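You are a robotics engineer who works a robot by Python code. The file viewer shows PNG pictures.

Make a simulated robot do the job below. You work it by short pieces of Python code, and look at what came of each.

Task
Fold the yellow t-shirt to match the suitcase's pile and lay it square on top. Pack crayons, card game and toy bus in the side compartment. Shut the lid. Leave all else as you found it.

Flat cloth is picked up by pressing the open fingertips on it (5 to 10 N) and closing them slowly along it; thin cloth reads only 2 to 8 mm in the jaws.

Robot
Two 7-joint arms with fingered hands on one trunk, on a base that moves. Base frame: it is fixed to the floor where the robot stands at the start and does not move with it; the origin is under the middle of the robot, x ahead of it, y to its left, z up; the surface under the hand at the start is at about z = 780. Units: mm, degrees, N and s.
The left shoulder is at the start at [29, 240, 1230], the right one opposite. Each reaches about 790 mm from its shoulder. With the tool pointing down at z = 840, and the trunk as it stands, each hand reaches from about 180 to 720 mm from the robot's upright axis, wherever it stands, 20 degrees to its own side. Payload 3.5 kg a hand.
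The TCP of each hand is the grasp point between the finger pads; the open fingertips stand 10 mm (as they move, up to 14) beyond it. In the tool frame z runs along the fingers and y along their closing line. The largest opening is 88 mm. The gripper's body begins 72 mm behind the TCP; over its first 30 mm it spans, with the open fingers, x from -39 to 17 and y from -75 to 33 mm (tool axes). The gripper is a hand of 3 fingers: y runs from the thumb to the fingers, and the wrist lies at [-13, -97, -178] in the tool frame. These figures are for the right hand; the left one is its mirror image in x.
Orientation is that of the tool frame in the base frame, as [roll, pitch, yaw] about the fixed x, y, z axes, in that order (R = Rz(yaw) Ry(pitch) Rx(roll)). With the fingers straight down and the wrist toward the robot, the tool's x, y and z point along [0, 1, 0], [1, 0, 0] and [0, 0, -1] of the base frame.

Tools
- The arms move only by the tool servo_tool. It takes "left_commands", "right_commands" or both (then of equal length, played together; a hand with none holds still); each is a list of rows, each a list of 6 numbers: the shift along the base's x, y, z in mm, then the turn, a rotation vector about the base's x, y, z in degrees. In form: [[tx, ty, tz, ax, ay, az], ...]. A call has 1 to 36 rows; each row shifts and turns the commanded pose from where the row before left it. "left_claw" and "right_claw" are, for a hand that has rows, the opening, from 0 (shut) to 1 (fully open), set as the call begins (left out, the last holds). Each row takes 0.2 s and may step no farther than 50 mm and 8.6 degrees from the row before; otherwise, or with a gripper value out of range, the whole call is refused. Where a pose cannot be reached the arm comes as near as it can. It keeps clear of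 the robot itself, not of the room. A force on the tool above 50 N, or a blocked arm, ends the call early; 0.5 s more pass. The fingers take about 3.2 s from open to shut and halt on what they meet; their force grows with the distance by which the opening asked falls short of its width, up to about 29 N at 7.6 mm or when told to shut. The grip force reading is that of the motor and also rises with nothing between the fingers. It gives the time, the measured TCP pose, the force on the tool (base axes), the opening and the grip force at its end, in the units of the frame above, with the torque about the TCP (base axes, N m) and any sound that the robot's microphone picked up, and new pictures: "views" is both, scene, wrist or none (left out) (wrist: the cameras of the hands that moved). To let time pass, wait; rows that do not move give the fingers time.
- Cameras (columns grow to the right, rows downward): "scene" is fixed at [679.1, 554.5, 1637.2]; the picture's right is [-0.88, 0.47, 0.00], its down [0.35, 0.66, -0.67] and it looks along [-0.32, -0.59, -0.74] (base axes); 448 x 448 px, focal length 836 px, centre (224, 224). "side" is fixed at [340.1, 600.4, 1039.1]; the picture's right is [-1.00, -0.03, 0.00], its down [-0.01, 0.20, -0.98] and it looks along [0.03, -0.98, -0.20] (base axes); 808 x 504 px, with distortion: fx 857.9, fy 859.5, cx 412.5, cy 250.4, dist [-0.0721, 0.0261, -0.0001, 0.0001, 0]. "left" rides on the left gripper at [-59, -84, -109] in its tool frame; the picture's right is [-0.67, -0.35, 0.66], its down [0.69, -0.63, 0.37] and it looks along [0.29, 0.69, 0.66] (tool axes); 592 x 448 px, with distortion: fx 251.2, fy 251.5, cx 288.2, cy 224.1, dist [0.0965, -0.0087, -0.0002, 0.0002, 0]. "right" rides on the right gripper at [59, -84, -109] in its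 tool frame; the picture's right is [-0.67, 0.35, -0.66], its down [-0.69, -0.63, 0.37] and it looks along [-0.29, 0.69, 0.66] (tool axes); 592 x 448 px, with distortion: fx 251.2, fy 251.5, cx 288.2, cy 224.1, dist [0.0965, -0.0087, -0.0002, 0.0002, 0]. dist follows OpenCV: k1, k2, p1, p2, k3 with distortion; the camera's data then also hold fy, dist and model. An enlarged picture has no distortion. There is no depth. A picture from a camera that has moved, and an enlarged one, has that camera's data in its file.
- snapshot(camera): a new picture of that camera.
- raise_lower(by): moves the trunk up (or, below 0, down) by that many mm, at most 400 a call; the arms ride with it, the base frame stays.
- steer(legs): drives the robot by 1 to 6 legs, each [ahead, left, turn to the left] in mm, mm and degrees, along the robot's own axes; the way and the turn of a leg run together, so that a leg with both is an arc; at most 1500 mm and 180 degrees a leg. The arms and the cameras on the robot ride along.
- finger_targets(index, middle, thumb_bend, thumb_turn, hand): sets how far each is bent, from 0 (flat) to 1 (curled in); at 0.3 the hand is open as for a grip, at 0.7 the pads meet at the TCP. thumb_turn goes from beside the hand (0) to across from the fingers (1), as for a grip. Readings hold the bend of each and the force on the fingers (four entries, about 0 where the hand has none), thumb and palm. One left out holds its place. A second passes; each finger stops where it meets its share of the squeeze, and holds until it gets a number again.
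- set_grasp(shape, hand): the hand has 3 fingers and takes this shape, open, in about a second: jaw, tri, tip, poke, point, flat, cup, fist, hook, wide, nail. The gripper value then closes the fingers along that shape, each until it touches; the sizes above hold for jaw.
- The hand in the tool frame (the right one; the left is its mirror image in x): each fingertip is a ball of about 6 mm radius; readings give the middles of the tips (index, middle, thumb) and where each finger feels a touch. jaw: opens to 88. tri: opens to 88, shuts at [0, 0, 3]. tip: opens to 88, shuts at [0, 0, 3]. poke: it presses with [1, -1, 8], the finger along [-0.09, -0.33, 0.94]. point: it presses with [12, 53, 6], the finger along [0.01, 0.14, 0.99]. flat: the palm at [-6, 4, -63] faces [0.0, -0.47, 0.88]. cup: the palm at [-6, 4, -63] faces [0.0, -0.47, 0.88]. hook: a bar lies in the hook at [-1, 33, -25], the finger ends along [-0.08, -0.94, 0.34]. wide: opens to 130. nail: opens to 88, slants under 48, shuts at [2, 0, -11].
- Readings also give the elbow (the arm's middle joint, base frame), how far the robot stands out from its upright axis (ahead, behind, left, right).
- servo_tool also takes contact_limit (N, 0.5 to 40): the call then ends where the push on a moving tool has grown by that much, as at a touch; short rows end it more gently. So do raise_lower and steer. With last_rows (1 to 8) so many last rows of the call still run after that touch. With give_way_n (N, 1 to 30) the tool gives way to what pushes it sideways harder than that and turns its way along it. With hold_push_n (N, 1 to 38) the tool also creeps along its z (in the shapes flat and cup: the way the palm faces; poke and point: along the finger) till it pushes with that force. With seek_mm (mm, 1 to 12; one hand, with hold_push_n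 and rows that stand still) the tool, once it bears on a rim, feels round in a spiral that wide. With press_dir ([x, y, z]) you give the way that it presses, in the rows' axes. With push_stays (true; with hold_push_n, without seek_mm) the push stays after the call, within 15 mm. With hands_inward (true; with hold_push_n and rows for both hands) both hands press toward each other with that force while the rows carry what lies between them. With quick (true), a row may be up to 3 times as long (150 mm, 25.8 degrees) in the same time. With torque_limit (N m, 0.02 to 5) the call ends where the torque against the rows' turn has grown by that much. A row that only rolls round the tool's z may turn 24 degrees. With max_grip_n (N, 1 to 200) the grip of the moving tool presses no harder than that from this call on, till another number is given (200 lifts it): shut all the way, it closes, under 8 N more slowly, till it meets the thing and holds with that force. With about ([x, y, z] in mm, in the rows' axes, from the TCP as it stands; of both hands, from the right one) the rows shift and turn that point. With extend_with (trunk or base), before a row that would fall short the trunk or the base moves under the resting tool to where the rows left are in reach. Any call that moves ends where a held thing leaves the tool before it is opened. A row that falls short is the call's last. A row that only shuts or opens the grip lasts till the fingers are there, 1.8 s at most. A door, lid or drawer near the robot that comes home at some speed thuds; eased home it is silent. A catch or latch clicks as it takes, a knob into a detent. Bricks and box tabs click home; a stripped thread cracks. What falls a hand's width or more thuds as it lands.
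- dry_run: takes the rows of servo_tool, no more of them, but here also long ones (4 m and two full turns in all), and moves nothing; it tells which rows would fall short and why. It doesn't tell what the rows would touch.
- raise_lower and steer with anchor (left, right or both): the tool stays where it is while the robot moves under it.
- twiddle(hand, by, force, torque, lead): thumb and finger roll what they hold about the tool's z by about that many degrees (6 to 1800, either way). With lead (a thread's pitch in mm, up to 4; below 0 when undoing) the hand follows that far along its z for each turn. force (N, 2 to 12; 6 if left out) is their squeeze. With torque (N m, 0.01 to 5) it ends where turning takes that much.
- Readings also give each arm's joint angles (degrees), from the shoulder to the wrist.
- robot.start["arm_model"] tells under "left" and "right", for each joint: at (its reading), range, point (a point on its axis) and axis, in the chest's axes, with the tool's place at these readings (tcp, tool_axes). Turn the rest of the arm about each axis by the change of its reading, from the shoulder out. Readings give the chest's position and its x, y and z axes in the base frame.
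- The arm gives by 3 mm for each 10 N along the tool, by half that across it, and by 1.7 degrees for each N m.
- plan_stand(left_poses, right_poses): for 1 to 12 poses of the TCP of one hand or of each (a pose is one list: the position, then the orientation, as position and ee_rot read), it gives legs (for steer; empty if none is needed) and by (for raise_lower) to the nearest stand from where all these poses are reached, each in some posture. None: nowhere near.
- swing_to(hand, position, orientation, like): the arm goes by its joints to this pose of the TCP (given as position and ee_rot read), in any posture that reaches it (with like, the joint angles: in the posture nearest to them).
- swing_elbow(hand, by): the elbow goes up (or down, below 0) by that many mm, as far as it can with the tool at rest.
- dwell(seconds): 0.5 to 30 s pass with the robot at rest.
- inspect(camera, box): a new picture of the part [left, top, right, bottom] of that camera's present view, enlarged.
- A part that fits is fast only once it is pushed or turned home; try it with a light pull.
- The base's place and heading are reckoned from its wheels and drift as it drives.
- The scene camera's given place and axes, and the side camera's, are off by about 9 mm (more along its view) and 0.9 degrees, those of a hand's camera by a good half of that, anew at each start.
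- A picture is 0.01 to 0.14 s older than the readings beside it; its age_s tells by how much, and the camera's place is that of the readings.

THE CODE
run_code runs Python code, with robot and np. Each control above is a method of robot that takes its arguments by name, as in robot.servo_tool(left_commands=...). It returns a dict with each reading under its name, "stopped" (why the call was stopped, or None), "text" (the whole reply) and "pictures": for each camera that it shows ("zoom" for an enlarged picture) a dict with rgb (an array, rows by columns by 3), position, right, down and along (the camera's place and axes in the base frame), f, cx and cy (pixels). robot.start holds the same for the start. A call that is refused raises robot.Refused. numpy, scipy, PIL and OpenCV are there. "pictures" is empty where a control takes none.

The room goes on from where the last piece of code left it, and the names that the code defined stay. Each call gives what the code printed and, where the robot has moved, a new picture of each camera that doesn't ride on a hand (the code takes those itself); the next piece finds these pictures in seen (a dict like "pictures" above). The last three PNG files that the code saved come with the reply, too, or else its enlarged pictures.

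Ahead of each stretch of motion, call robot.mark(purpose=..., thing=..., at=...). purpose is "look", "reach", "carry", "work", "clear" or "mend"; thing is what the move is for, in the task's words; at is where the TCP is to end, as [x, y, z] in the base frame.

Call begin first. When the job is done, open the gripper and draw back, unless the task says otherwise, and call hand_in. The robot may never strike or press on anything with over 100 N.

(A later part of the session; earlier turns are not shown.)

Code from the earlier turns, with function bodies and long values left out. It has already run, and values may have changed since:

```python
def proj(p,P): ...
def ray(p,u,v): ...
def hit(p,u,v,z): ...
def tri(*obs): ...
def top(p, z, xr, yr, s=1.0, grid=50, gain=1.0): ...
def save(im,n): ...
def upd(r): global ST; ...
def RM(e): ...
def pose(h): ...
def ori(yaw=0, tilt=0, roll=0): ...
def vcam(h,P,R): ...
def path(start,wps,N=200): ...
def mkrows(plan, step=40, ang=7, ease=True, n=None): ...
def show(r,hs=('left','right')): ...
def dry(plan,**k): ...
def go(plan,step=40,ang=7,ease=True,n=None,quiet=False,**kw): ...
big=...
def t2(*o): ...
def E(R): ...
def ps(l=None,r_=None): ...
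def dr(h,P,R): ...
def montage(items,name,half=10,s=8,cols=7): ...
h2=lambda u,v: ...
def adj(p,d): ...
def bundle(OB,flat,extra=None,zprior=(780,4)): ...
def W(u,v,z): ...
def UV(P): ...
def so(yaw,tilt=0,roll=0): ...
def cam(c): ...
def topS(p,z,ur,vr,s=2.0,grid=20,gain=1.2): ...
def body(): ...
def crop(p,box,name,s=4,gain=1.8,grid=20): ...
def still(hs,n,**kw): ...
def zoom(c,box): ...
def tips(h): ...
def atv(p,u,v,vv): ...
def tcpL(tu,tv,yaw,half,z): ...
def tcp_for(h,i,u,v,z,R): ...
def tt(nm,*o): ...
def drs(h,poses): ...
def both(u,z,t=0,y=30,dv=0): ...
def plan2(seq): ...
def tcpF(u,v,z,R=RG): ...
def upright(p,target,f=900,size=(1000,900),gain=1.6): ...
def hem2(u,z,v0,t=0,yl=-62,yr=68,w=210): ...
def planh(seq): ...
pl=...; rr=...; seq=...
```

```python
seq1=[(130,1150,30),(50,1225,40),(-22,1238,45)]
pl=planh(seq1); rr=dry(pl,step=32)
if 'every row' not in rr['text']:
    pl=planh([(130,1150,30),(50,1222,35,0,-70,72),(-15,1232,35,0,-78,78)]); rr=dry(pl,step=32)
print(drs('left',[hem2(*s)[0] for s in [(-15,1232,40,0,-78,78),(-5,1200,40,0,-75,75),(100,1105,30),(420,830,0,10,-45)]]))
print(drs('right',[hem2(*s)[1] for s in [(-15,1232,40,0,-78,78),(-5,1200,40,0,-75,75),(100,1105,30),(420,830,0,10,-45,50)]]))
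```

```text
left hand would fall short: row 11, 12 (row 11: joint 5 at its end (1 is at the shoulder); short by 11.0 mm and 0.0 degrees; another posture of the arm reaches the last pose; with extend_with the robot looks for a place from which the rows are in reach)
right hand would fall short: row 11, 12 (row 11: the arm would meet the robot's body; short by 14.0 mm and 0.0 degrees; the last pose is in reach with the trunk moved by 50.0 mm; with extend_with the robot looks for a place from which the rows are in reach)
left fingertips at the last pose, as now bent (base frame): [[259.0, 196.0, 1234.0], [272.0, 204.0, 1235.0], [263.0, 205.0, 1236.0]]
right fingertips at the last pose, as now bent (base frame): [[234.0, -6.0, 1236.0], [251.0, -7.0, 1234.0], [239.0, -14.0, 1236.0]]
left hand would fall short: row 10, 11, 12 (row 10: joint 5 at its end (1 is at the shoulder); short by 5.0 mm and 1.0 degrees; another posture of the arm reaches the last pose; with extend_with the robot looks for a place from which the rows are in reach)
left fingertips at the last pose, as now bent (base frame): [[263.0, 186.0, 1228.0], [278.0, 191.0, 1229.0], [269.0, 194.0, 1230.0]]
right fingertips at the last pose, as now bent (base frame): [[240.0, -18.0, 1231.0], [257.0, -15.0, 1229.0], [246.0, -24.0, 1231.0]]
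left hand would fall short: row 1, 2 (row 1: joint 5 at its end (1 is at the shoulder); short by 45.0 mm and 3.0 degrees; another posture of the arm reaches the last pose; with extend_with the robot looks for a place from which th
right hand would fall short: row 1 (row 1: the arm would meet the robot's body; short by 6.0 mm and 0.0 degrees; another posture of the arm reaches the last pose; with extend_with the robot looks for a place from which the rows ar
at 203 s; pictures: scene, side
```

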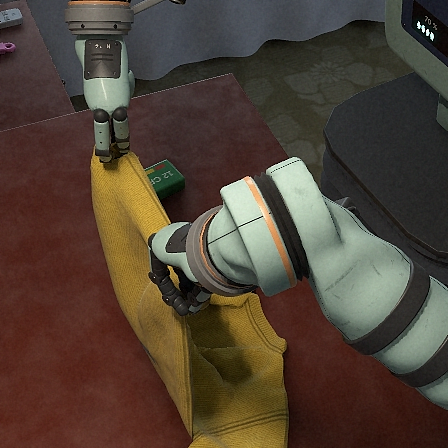

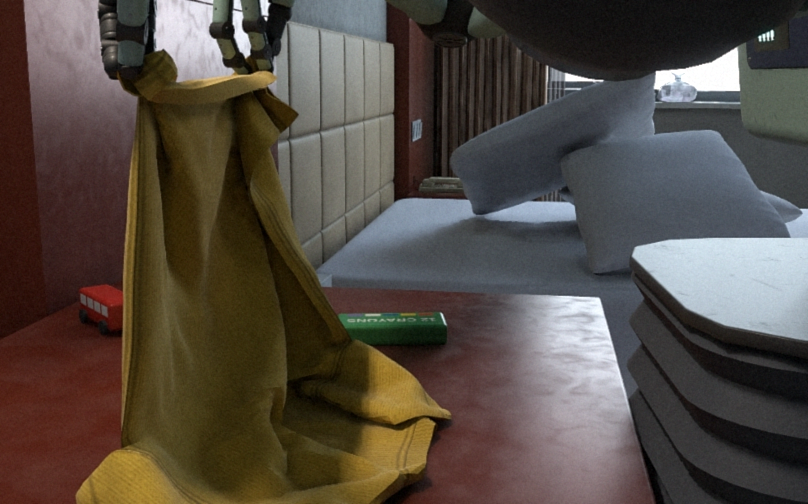

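```python
import itertools
res={}
for h,v,sg,y0 in [('left',185,-1,-62),('right',-25,1,68)]:
    ok=[]
    for yaw,tilt,roll in itertools.product([abs(y0),abs(y0)+15],[0,15,30],[0,15,30]):
        R=so(sg*yaw,tilt,sg*roll); R_m=so(sg*yaw,tilt*0.5,sg*roll*0.5)
        t=drs(h,[(W(130,v-10,1150),R_m),(W(50,v,1222),R),(W(-18,v,1232),R)])
        if t.startswith('every'): ok.append((yaw,tilt,roll))
    print(h,ok)
```

```text
left [(62, 15, 0), (62, 30, 0), (62, 30, 15), (62, 30, 30), (77, 30, 0)]
right [(68, 0, 15), (68, 0, 30), (68, 15, 0), (68, 15, 15), (68, 15, 30), (83, 0, 0), (83, 0, 15), (83, 0, 30), (83, 15, 0), (83, 15, 15), (83, 15, 30), (83, 30, 15), (83, 30, 30)]
at 203 s; pictures: scene, side
```

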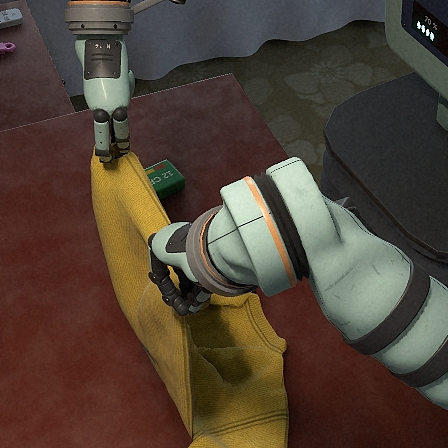

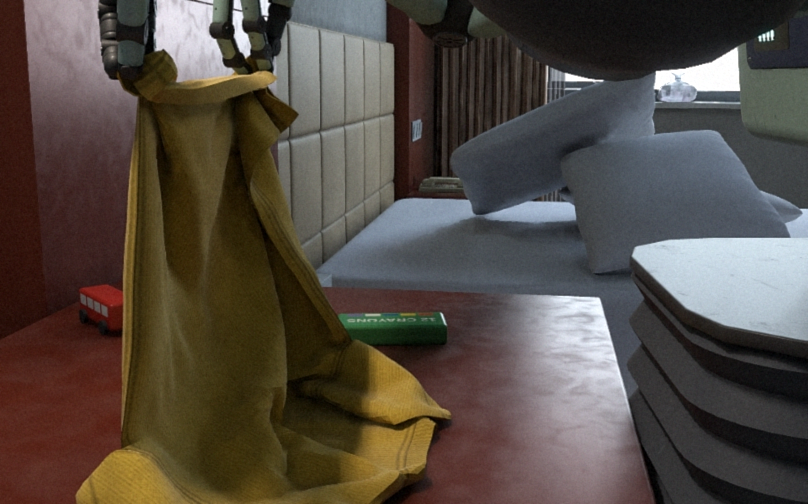

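```python
RLh=so(-62,22); RRh=so(76,10,12)
pl={'left':[(W(135,175,1150),so(-62,10)),(W(55,182,1228),RLh),(W(-18,185,1238),RLh)],
    'right':[(W(135,-35,1150),so(72,5,6)),(W(55,-28,1228),RRh),(W(-18,-25,1238),RRh)]}
rr=dry(pl,step=28)
if 'every row' in rr['text']:
    r=go(pl,step=28); body()
    big(cam('left'),'a.png',1.5); big(cam('right'),'b.png',1.5)
```

```text
every row is in reach
left fingertips at the last pose, as now bent (base frame): [[263.0, 189.0, 1235.0], [275.0, 198.0, 1235.0], [266.0, 199.0, 1235.0]]
right fingertips at the last pose, as now bent (base frame): [[237.0, -12.0, 1237.0], [254.0, -9.0, 1234.0], [243.0, -18.0, 1235.0]]
t 205.9 stopped: None
  left [266.4, 196.8, 1238.3] [158.1, -0.1, 21.7] F [2.6, -0.2, -1.0] gap 0.0 grip 28.7
  right [243.2, -12.3, 1239.2] [170.1, -12.0, 159.2] F [-0.4, 0.1, -0.9] gap 0.0 grip 29.4
   ["left joints allow a turn about the tool's z of: [10.0, -110.0]", "right joints allow a turn about the tool's z of: [10.0, -60.0]"]
chest [11.1, 0.8, 1159.9] [[0.992, -0.0, -0.129], [0.0, 1.0, -0.001], [0.129, 0.001, 0.992]] elb [165.0, 523.0, 1149.0] [310.0, -395.0, 1266.0] travel [-236.0, 218.0] out [390.0, 230.0, 600.0, 470.0] base [4.1, -0.2, -0.2]
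 q [41.4, 78.9, 30.6, 134.2, 157.1, -92.7, 35.6] [100.4, 58.9, -30.3, 133.0, 136.0, -83.0, 70.1]
at 207 s; pictures: scene, side, a.png, b.png
```

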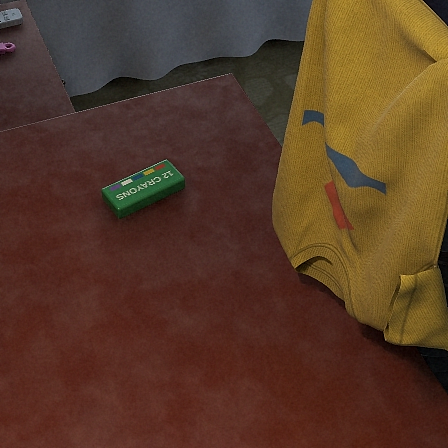

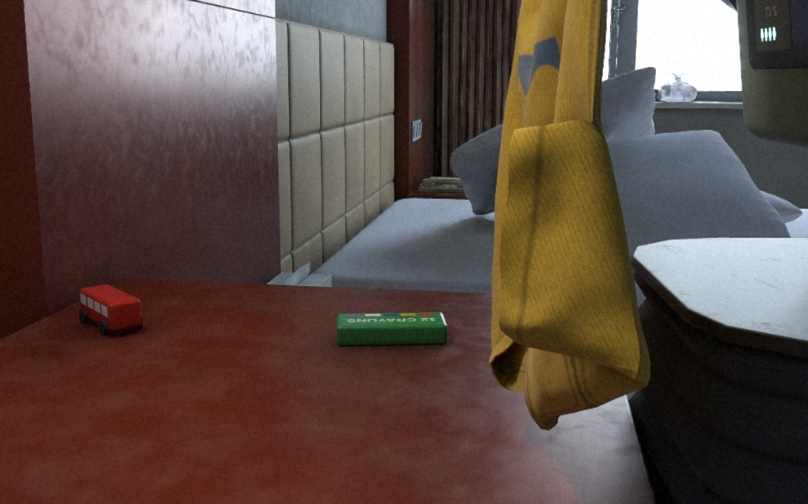

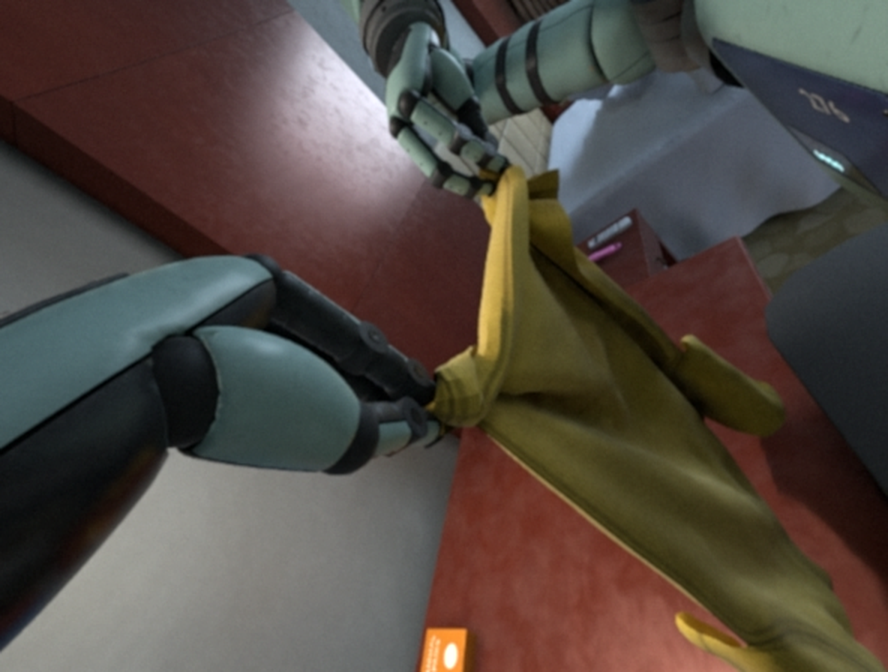

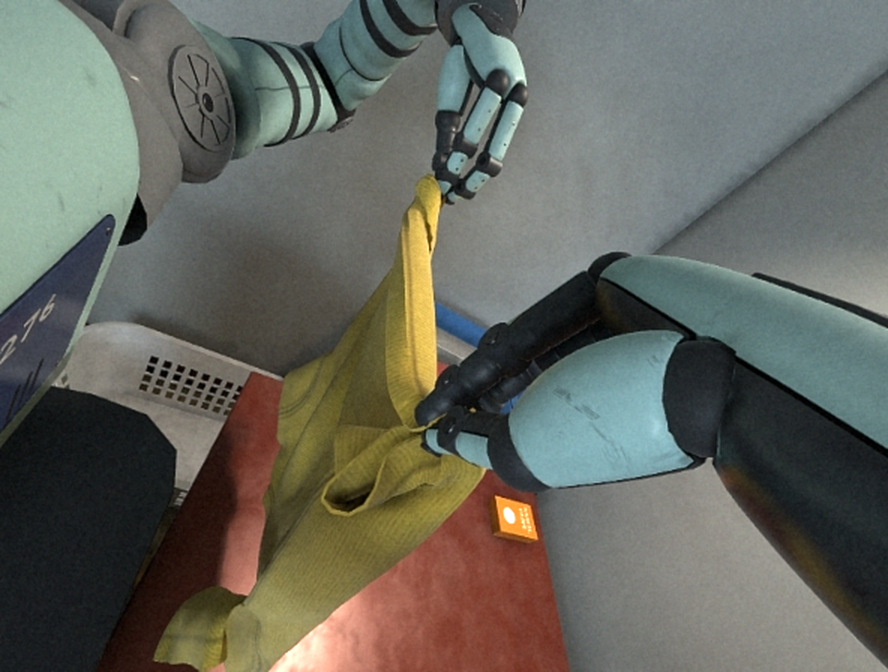

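```python
pl={'left':[(W(-8,192,1205),RLh),(W(50,190,1158),so(-62,18)),(W(135,175,1078),so(-62,10)),(W(240,158,975),so(-60,4)),(W(335,145,895),so(-56,4))],
    'right':[(W(-8,-20,1205),RRh),(W(50,-22,1158),so(74,8,8)),(W(135,-38,1078),so(72,4,4)),(W(240,-56,975),so(68,2)),(W(335,-70,895),so(62,2))]}
rr=dry(pl,step=25)
if 'every row' in rr['text']:
    r=go(pl,step=25); body()
    l16=cam('left'); r16=cam('right'); big(l16,'a.png',1.5); big(r16,'b.png',1.5)
    save(topS(cam('scene'),790,(-60,420),(-200,280),1.6,50),'c.png')
```

```text
every row is in reach
left fingertips at the last pose, as now bent (base frame): [[608.0, 111.0, 891.0], [621.0, 119.0, 892.0], [612.0, 119.0, 892.0]]
right fingertips at the last pose, as now bent (base frame): [[583.0, -96.0, 893.0], [600.0, -97.0, 890.0], [588.0, -103.0, 892.0]]
t 215.2 stopped: None
  left [612.3, 116.8, 894.7] [176.2, 0.1, 27.5] F [0.4, -1.5, 1.7] gap 0.0 grip 28.9
  right [587.9, -97.2, 894.9] [177.8, -0.2, 145.8] F [-0.8, 2.4, -0.7] gap 0.0 grip 29.2
   ["left joints allow a turn about the tool's z of: [40.0, -160.0]", "right joints allow a turn about the tool's z of: [150.0, -60.0]"]
chest [12.8, -0.0, 1159.7] [[0.991, 0.0, -0.131], [0.0, 1.0, 0.0], [0.131, 0.0, 0.991]] elb [309.0, 320.0, 1003.0] [310.0, -364.0, 1037.0] travel [-236.0, 218.0] out [640.0, 230.0, 400.0, 440.0] base [4.1, -0.2, -0.2]
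 q [55.7, 26.9, -20.1, 70.4, 90.9, -88.9, -10.8] [59.5, 38.9, -41.9, 81.9, 91.1, -72.2, 5.4]
at 215 s; pictures: scene, side, a.png, b.png, c.png
```

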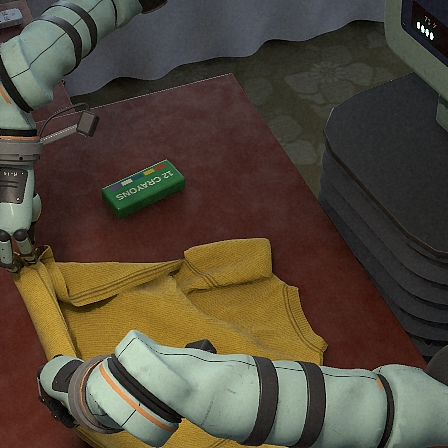

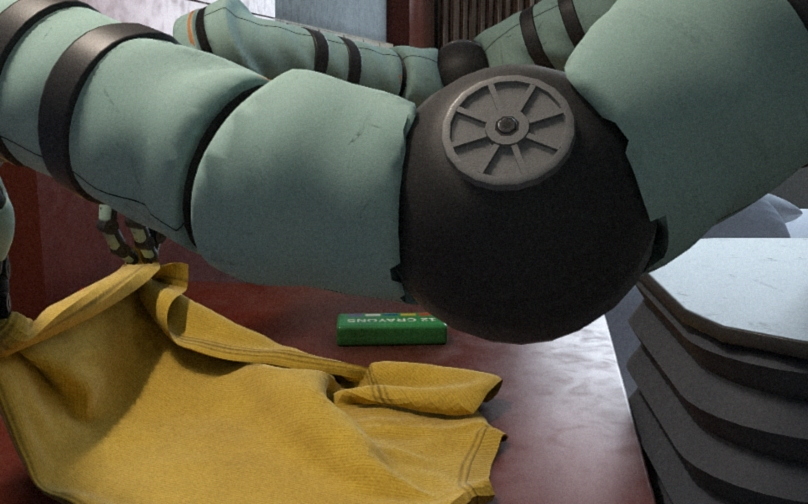

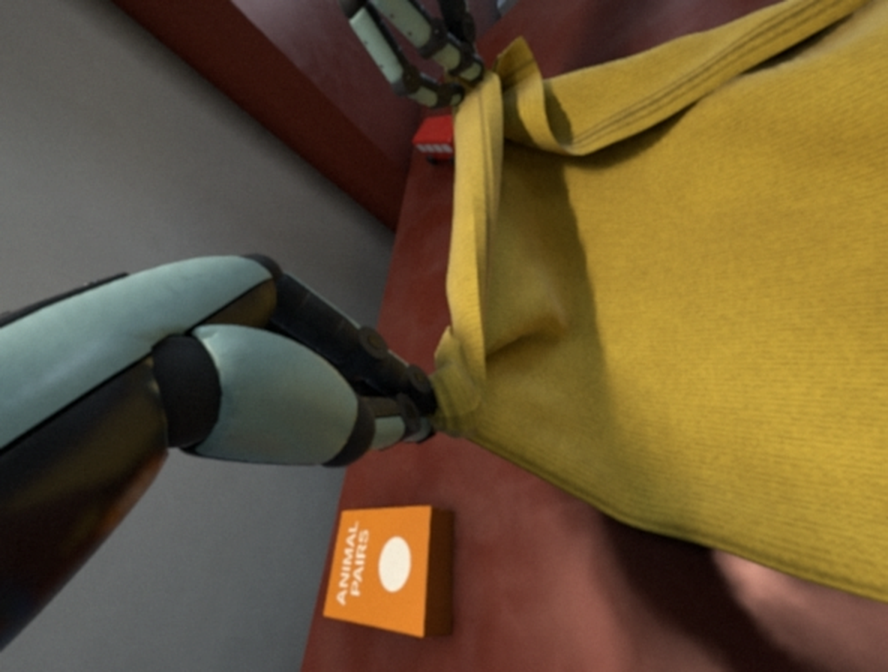

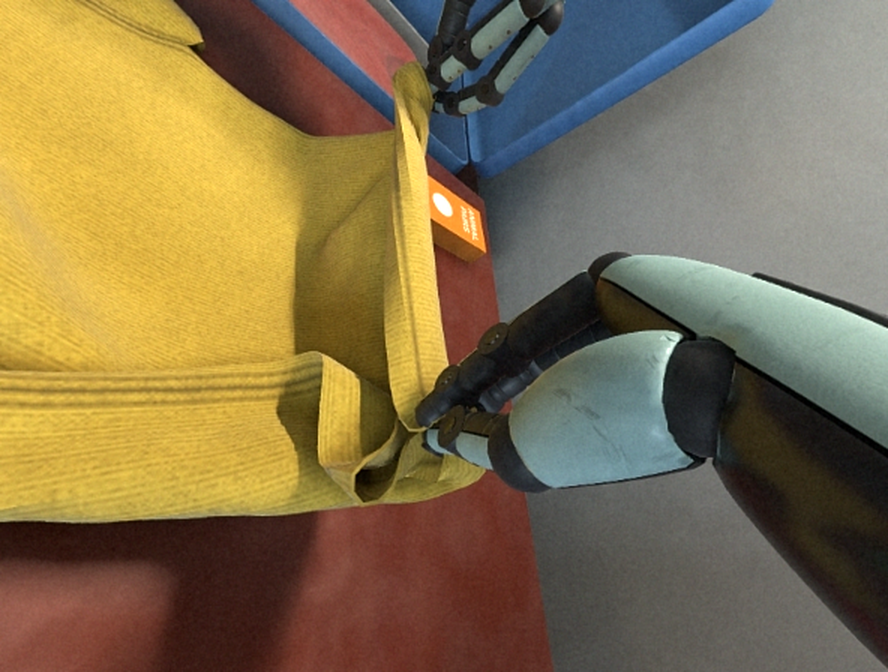

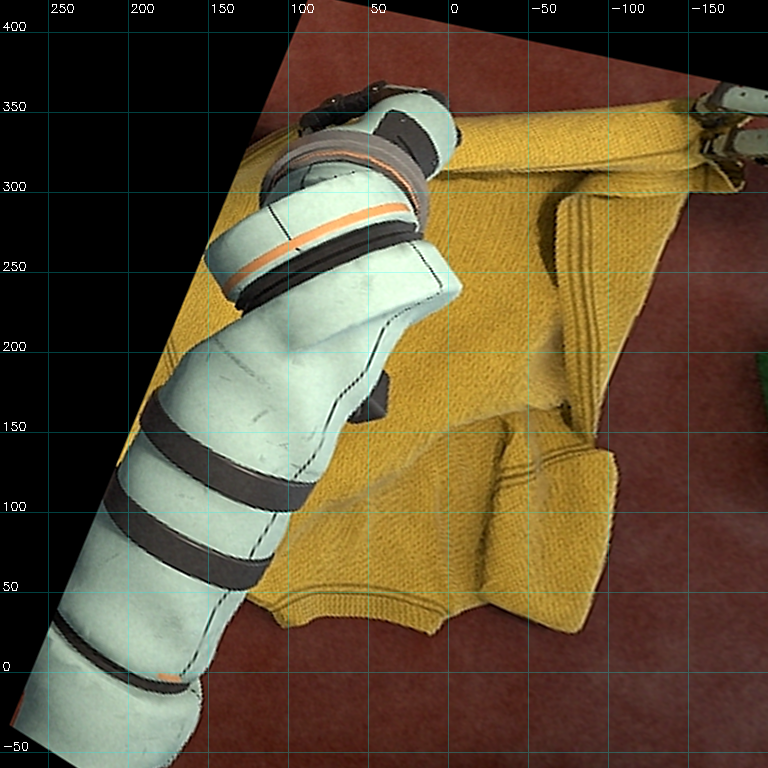

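```python
for tl,yl,yr in [(6,-50,55),(12,-42,48),(18,-35,42)]:
    pl={'left':[(W(395,152,862),so((yl-56)/2,tl*0.7)),(W(438,158,836),so(yl,tl))],
        'right':[(W(395,-62,850),so((yr+62)/2,tl*0.7)),(W(432,-57,812),so(yr,tl))]}
    rr=dry(pl,step=20)
    if 'every row' in rr['text']: break
if 'every row' in rr['text']:
    r=go(pl,step=20); body()
    l16=cam('left'); r16=cam('right'); big(l16,'a.png',1.5); big(r16,'b.png',1.5)
    save(topS(cam('scene'),788,(-60,420),(-200,280),1.6,50),'c.png')
```

```text
left hand would fall short: row 6, 7, 8 (row 6: the arm is stretched; short by 3.0 mm and 0.0 degrees; the last pose is in reach with the trunk moved by -150.0 mm; with extend_with the robot looks for a place from which the rows are in reach)
left fingertips at the last pose, as now bent (base frame): [[711.0, 114.0, 833.0], [726.0, 120.0, 832.0], [719.0, 119.0, 834.0]]
right fingertips at the last pose, as now bent (base frame): [[681.0, -93.0, 809.0], [698.0, -97.0, 807.0], [685.0, -100.0, 809.0]]
left hand would fall short: row 8 (row 8: the arm is stretched; short by 7.0 mm and 1.0 degrees; the last pose is in reach with the trunk moved by -100.0 mm; with extend_with the robot looks for a place from which the rows are in reach)
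left fingertips at the last pose, as now bent (base frame): [[712.0, 113.0, 833.0], [726.0, 121.0, 833.0], [719.0, 119.0, 834.0]]
right fingertips at the last pose, as now bent (base frame): [[682.0, -92.0, 809.0], [698.0, -98.0, 808.0], [685.0, -100.0, 809.0]]
every row is in reach
left fingertips at the last pose, as now bent (base frame): [[713.0, 112.0, 833.0], [726.0, 122.0, 833.0], [718.0, 119.0, 834.0]]
right fingertips at the last pose, as now bent (base frame): [[682.0, -91.0, 809.0], [698.0, -99.0, 809.0], [684.0, -100.0, 808.0]]
t 217.9 stopped: None
  left [715.8, 117.8, 835.6] [161.6, 0.1, 48.9] F [1.5, -3.6, 1.0] gap 0.0 grip 29.0
  right [686.5, -94.6, 810.9] [162.2, 0.2, 125.6] F [-0.7, 1.5, -0.2] gap 0.0 grip 29.0
   ["left joints allow a turn about the tool's z of: [10.0, -100.0]", "right joints allow a turn about the tool's z of: [0.0, -30.0]"]
chest [13.0, -0.1, 1159.7] [[0.991, 0.0, -0.131], [0.0, 1.0, 0.0], [0.131, 0.0, 0.991]] elb [326.0, 264.0, 1010.0] [308.0, -300.0, 992.0] travel [-236.0, 218.0] out [750.0, 230.0, 330.0, 380.0] base [4.1, -0.2, -0.2]
 q [60.9, 16.6, -12.8, 38.4, 77.5, -50.7, -34.2] [55.9, 24.1, -37.1, 54.5, 69.2, -37.4, -6.8]
at 218 s; pictures: scene, side, a.png, b.png, c.png
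```

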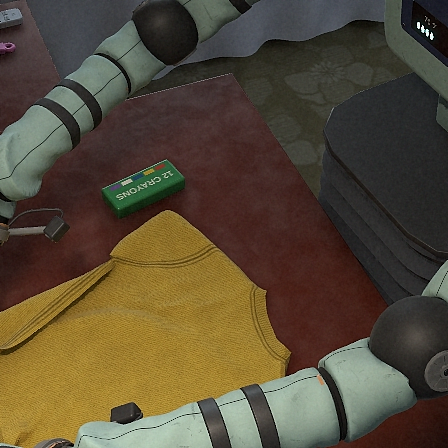

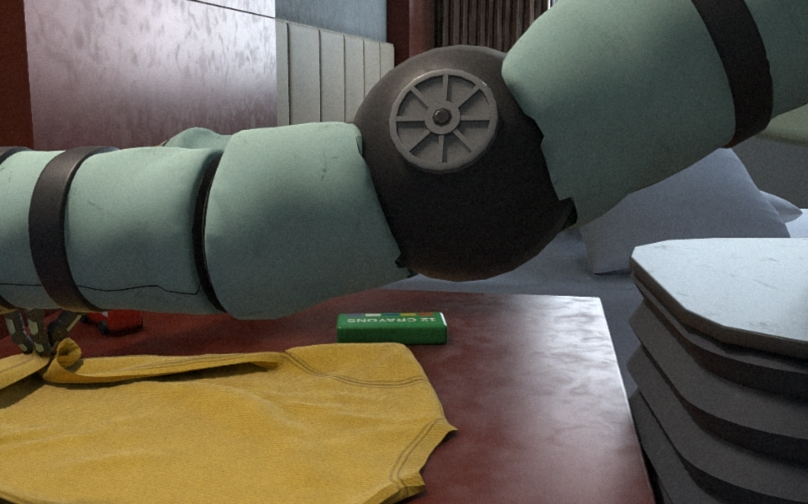

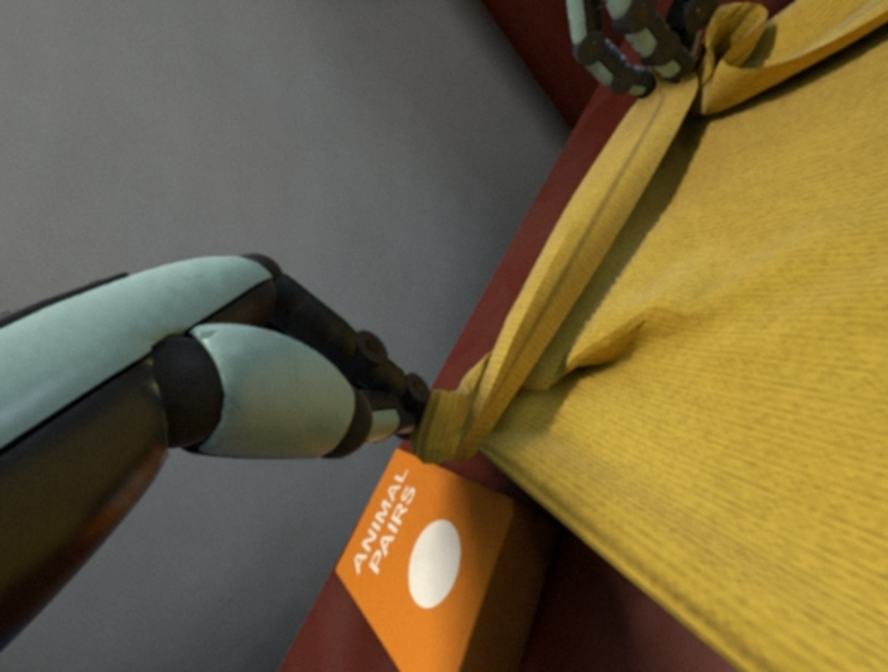

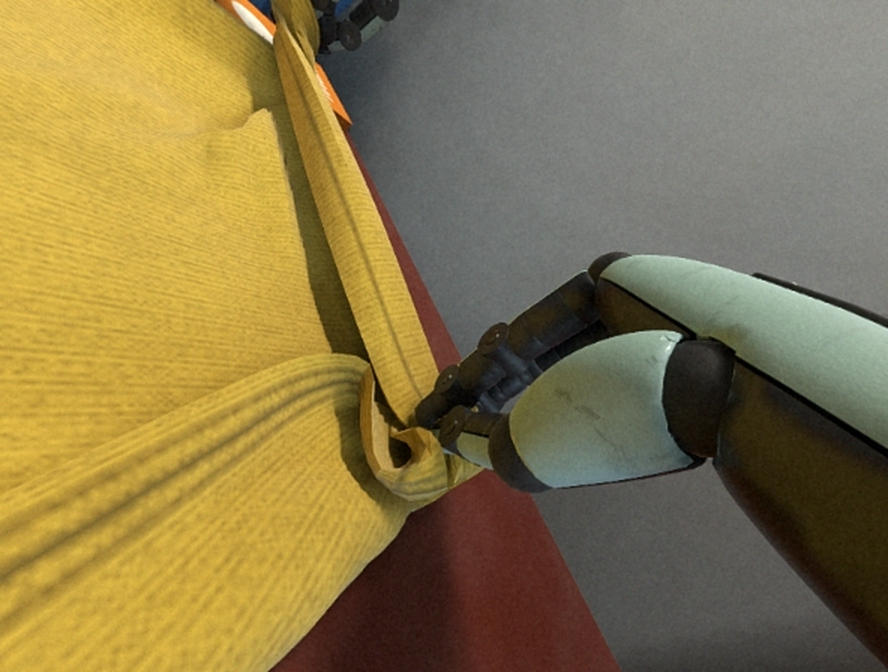

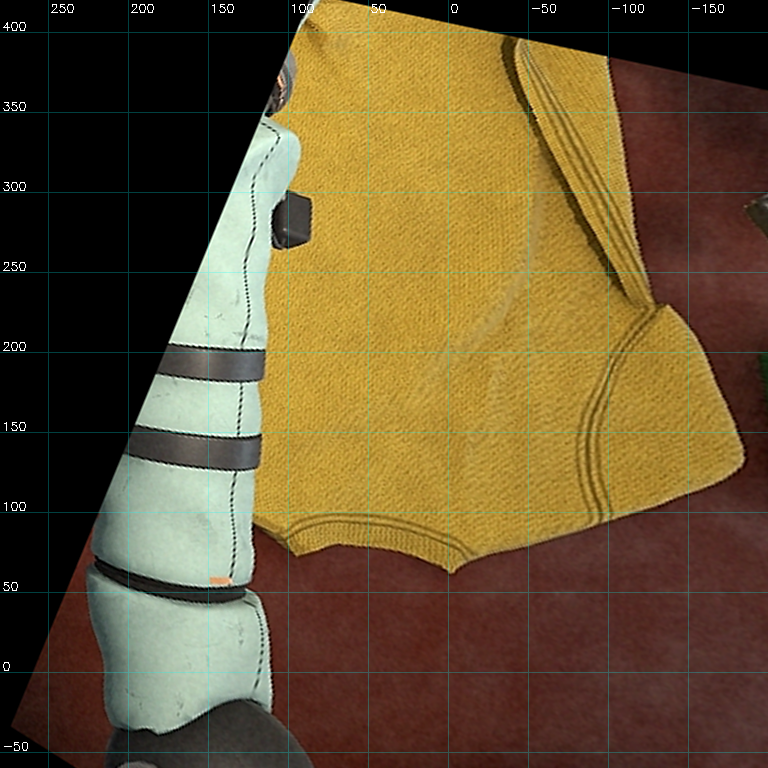

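```python
import inspect as _ins
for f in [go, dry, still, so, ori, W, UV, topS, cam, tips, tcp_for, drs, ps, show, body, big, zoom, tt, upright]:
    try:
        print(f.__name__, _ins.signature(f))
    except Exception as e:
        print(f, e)
print(pose('left'), pose('right'))
p=cam('scene'); s=cam('side')
big(p,'sc.png',2)
big(s,'sd.png',1.5)
im=topS(p,783,(-90,520),(-330,330),1.6,50)
print(type(im))
```

```text
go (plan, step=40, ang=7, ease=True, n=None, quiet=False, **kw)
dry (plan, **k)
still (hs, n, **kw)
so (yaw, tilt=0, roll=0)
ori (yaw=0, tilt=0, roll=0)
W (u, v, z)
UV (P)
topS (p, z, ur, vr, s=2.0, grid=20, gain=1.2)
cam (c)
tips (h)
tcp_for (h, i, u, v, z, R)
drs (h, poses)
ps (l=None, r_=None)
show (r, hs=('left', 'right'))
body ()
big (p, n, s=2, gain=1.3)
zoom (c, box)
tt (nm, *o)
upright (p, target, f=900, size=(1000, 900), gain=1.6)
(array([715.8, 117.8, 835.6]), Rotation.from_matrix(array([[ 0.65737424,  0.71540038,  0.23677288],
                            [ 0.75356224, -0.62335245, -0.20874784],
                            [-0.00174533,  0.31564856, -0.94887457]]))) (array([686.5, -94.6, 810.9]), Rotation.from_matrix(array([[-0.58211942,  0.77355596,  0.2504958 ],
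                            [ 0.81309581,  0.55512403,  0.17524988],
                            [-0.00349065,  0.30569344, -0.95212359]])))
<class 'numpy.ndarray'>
at 218 s; pictures: sc.png, sd.png
```

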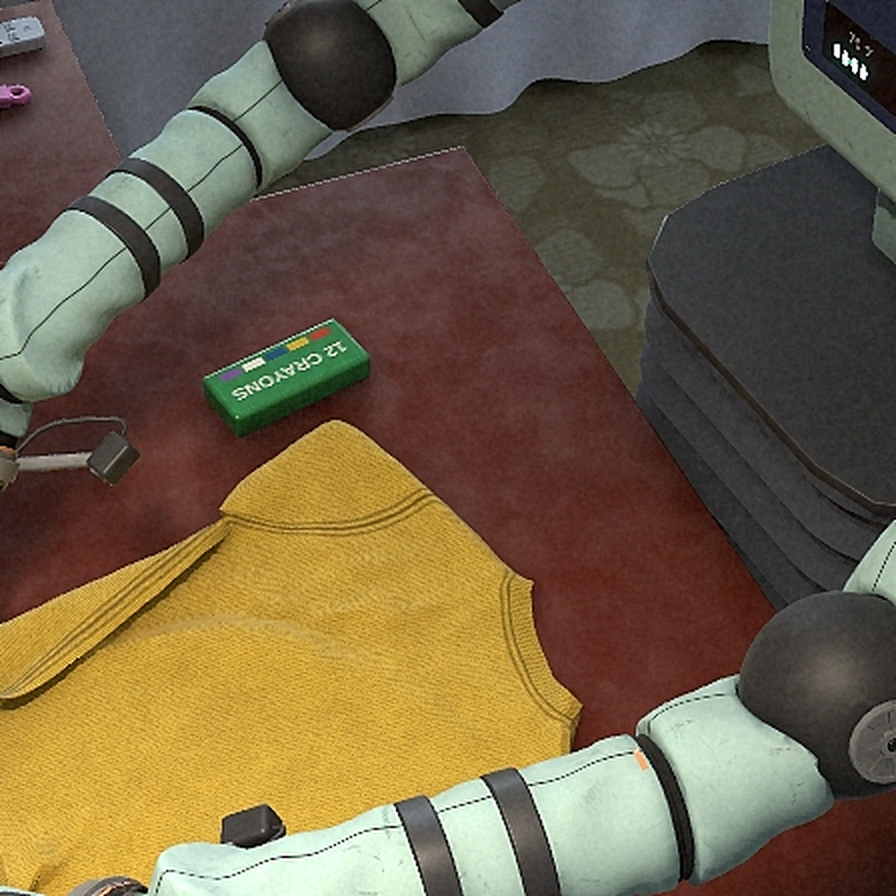

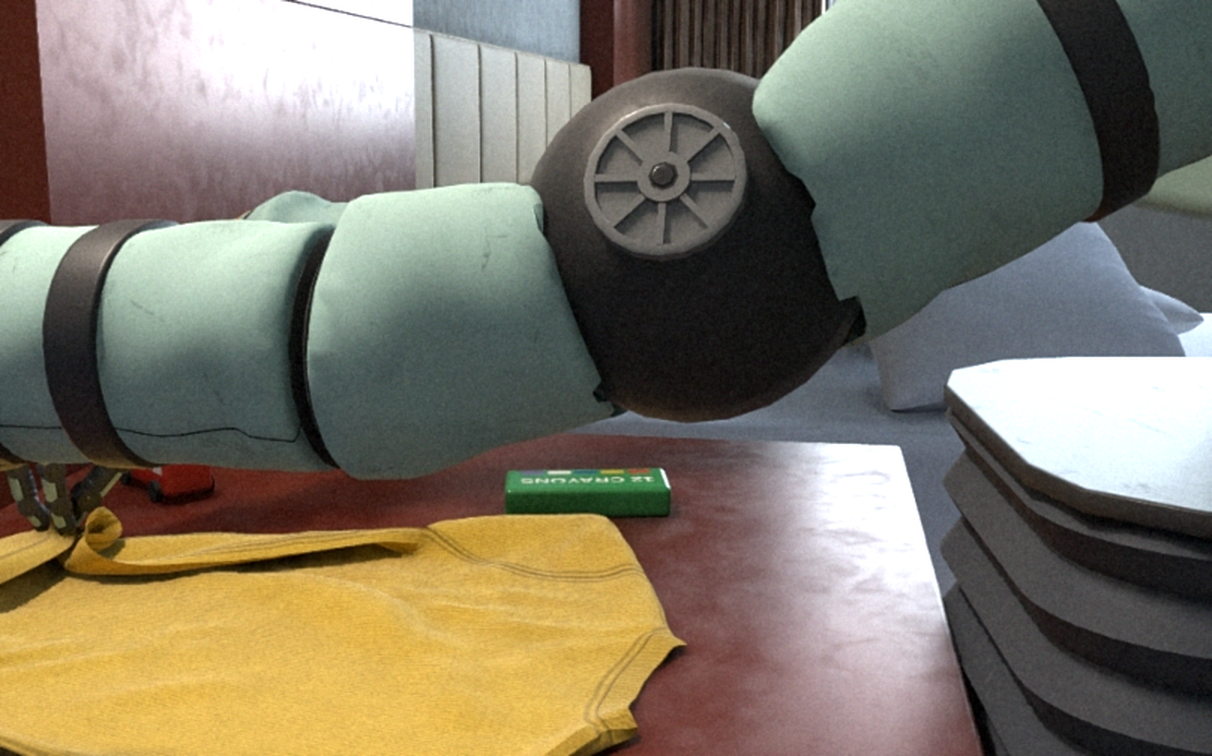

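```python
pl=cam('left'); pr=cam('right')
big(pl,'l.png',2); big(pr,'r.png',2)
from PIL import Image
im=topS(p,783,(-90,520),(-330,330),1.6,50)
Image.fromarray(im).save('top.png')
print(body())
```

```text
chest [13.0, -0.1, 1159.7] [[0.991, 0.0, -0.131], [0.0, 1.0, 0.0], [0.131, 0.0, 0.991]] elb [326.0, 264.0, 1010.0] [308.0, -300.0, 992.0] travel [-236.0, 218.0] out [750.0, 230.0, 330.0, 380.0] base [4.1, -0.2, -0.2]
 q [60.9, 16.6, -12.8, 38.4, 77.5, -50.7, -34.2] [55.9, 24.1, -37.1, 54.5, 69.2, -37.4, -6.8]
None
at 218 s; pictures: l.png, r.png, top.png
```

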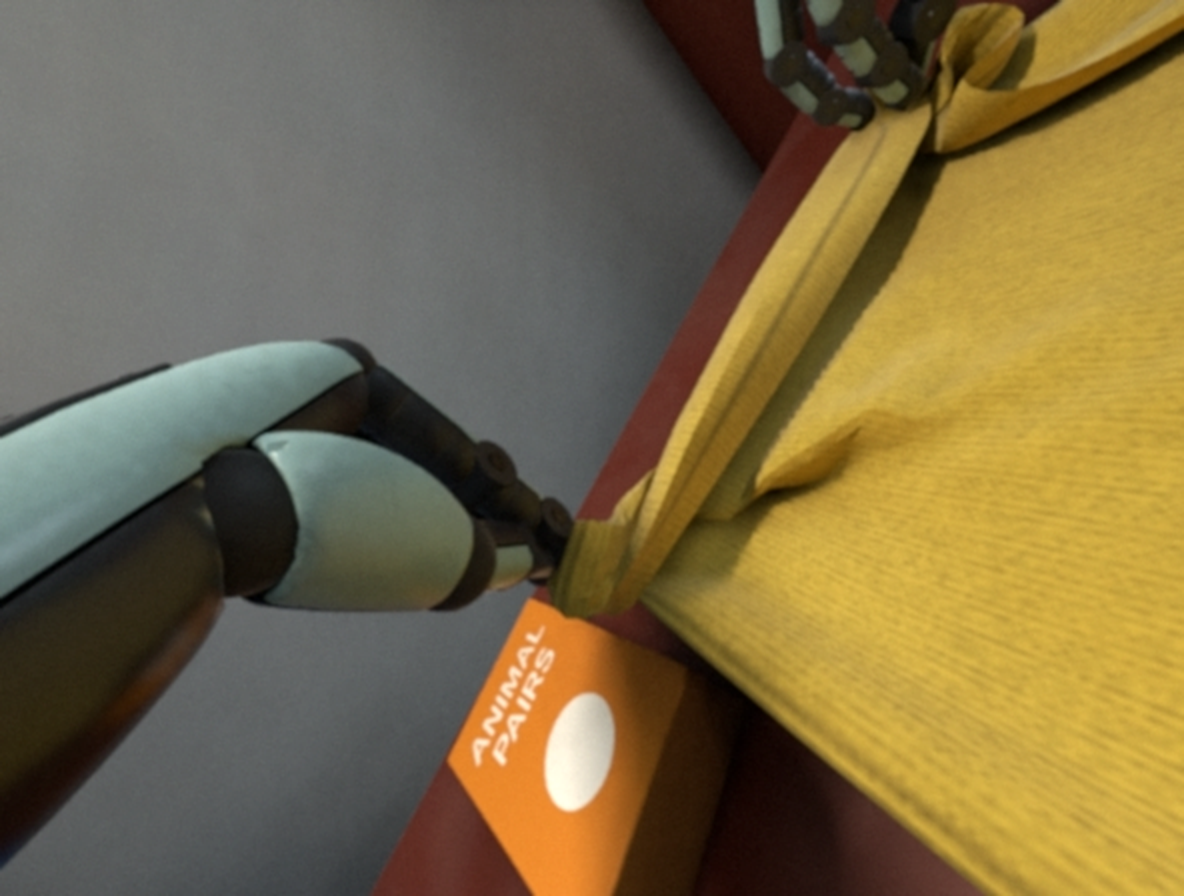

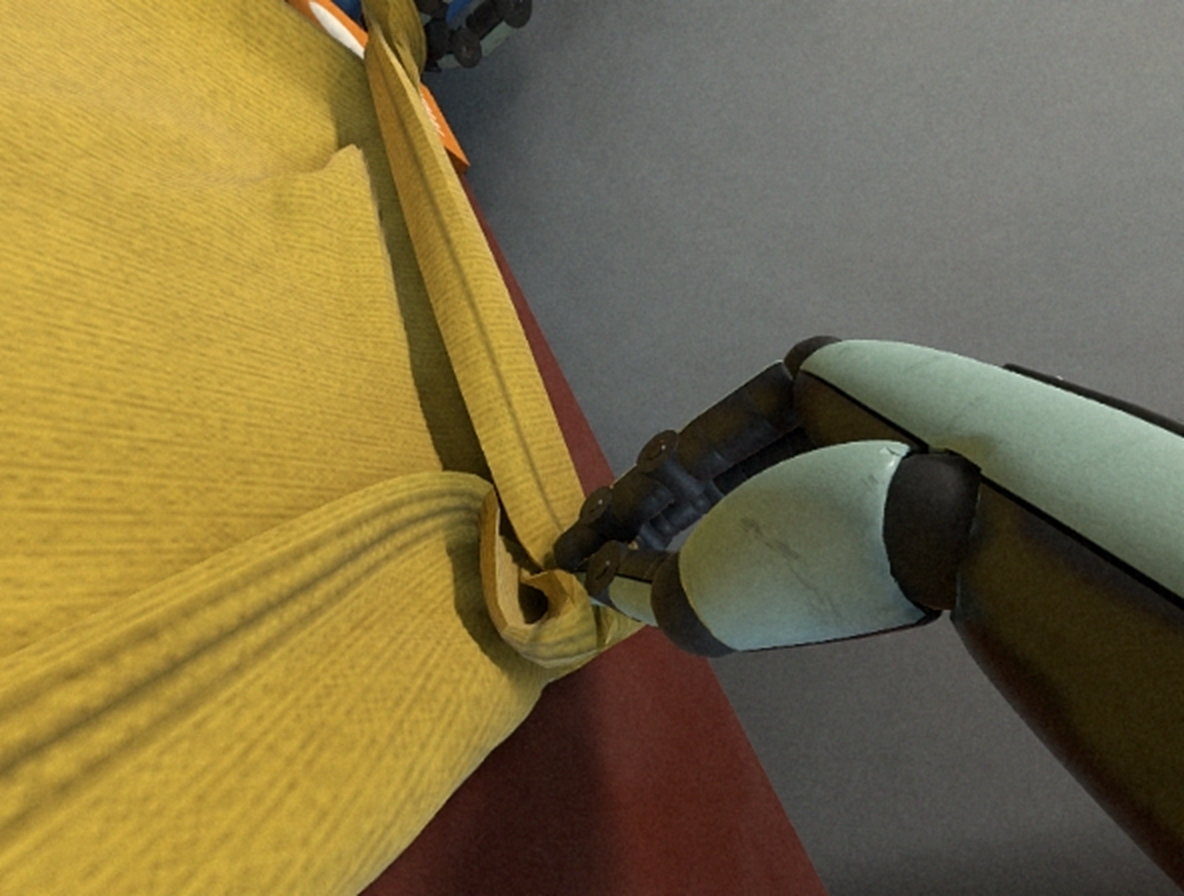

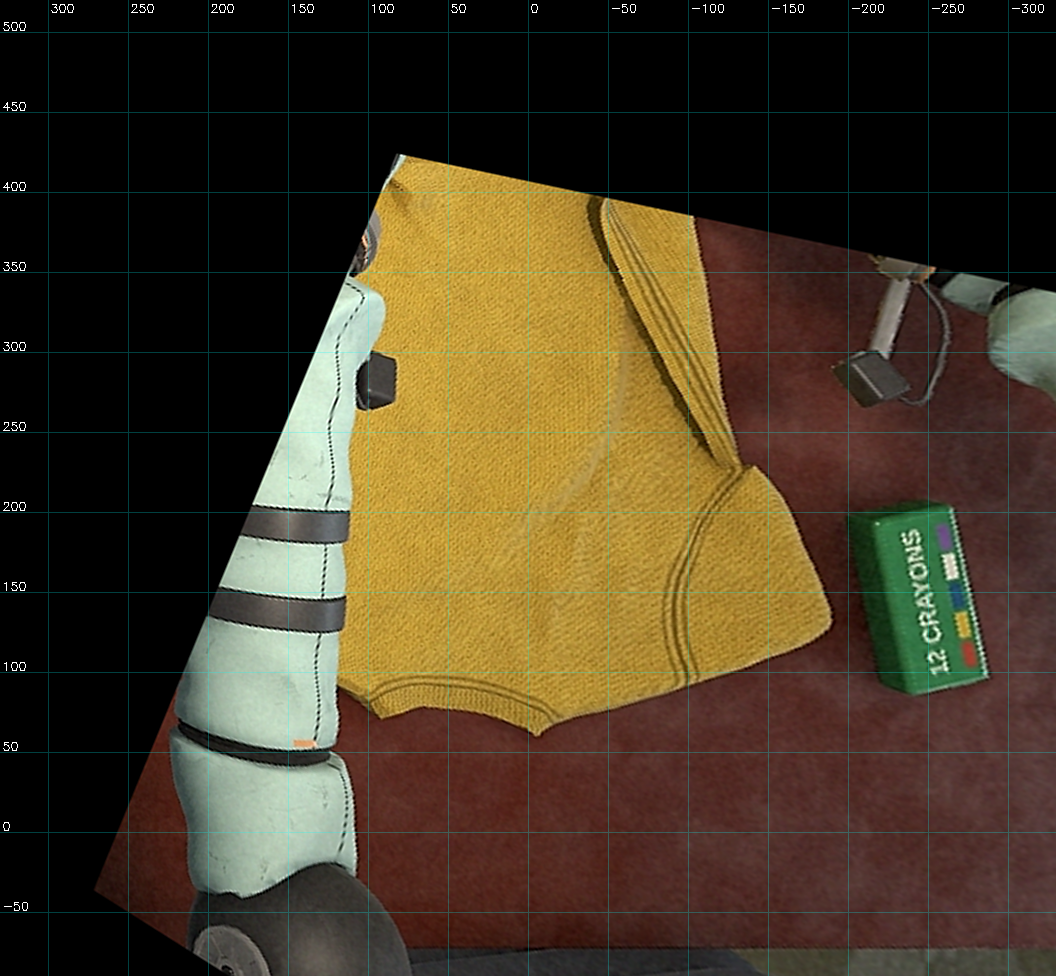

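```python
plan={'left':[(W(425,155,875),so(-35,14)),(W(330,150,890),so(-33,5))],
      'right':[(W(420,-57,865),so(40,14)),(W(330,-65,890),so(35,5))]}
print(dry(plan))
robot.mark(purpose='clear',thing='yellow t-shirt',at=list(W(330,150,890)))
r=still(['left','right'],6,left_claw=0.4,right_claw=0.4)
r=go(plan)
pl=cam('left'); pr=cam('right')
big(pl,'l.png',2); big(pr,'r.png',2)
p=cam('scene')
Image.fromarray(topS(p,783,(-90,520),(-330,330),1.6,50)).save('top.png')
```

```text
every row is in reach
left fingertips at the last pose, as now bent (base frame): [[601.0, 122.0, 890.0], [619.0, 126.0, 887.0], [614.0, 122.0, 890.0]]
right fingertips at the last pose, as now bent (base frame): [[579.0, -88.0, 889.0], [595.0, -97.0, 886.0], [581.0, -96.0, 888.0]]
{'stopped': None, 'text': 'every row is in reach\nleft fingertips at the last pose, as now bent (base frame): [[601.0, 122.0, 890.0], [619.0, 126.0, 887.0], [614.0, 122.0, 890.0]]\nright fingertips at the last pose, as now bent (base frame): [[579.0, -88.0, 889.0], [595.0, -97.0, 886.0], [581.0, -96.0, 888.0]]', 'every row is in reach': '', 'left fingertips at the last pose, as now bent (base frame)': [[601.0, 122.0, 890.0], [619.0, 126.0, 887.0], [614.0, 122.0, 890.0]], 'right fingertips at the last pose, as now bent (base frame)': [[579.0, -88.0, 889.0], [595.0, -97.0, 886.0], [581.0, -96.0, 888.0]], 'pictures': {}}
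t 221.1 stopped: None
  left [716.0, 117.9, 836.1] [161.5, 0.1, 48.9] F [1.6, -1.1, 1.3] gap 35.1 grip 0.0
  right [686.1, -94.9, 811.9] [162.2, 0.3, 125.6] F [-0.3, 0.2, -1.4] gap 36.5 grip 0.0
   ["left joints allow a turn about the tool's z of: [10.0, -100.0]", "right joints allow a turn about the tool's z of: [100.0, -30.0]"]
t 222.6 stopped: None
  left [607.9, 122.0, 889.8] [175.3, 0.0, 50.5] F [0.9, -0.6, 0.5] gap 35.1 grip 0.1
  right [584.3, -91.6, 889.4] [174.6, -0.2, 118.3] F [-1.0, -0.3, -0.4] gap 36.5 grip 0.1
   ["left joints allow a turn about the tool's z of: [70.0, -150.0]", "right joints allow a turn about the tool's z of: [120.0, -100.0]"]
at 223 s; pictures: scene, side, l.png, r.png, top.png
```

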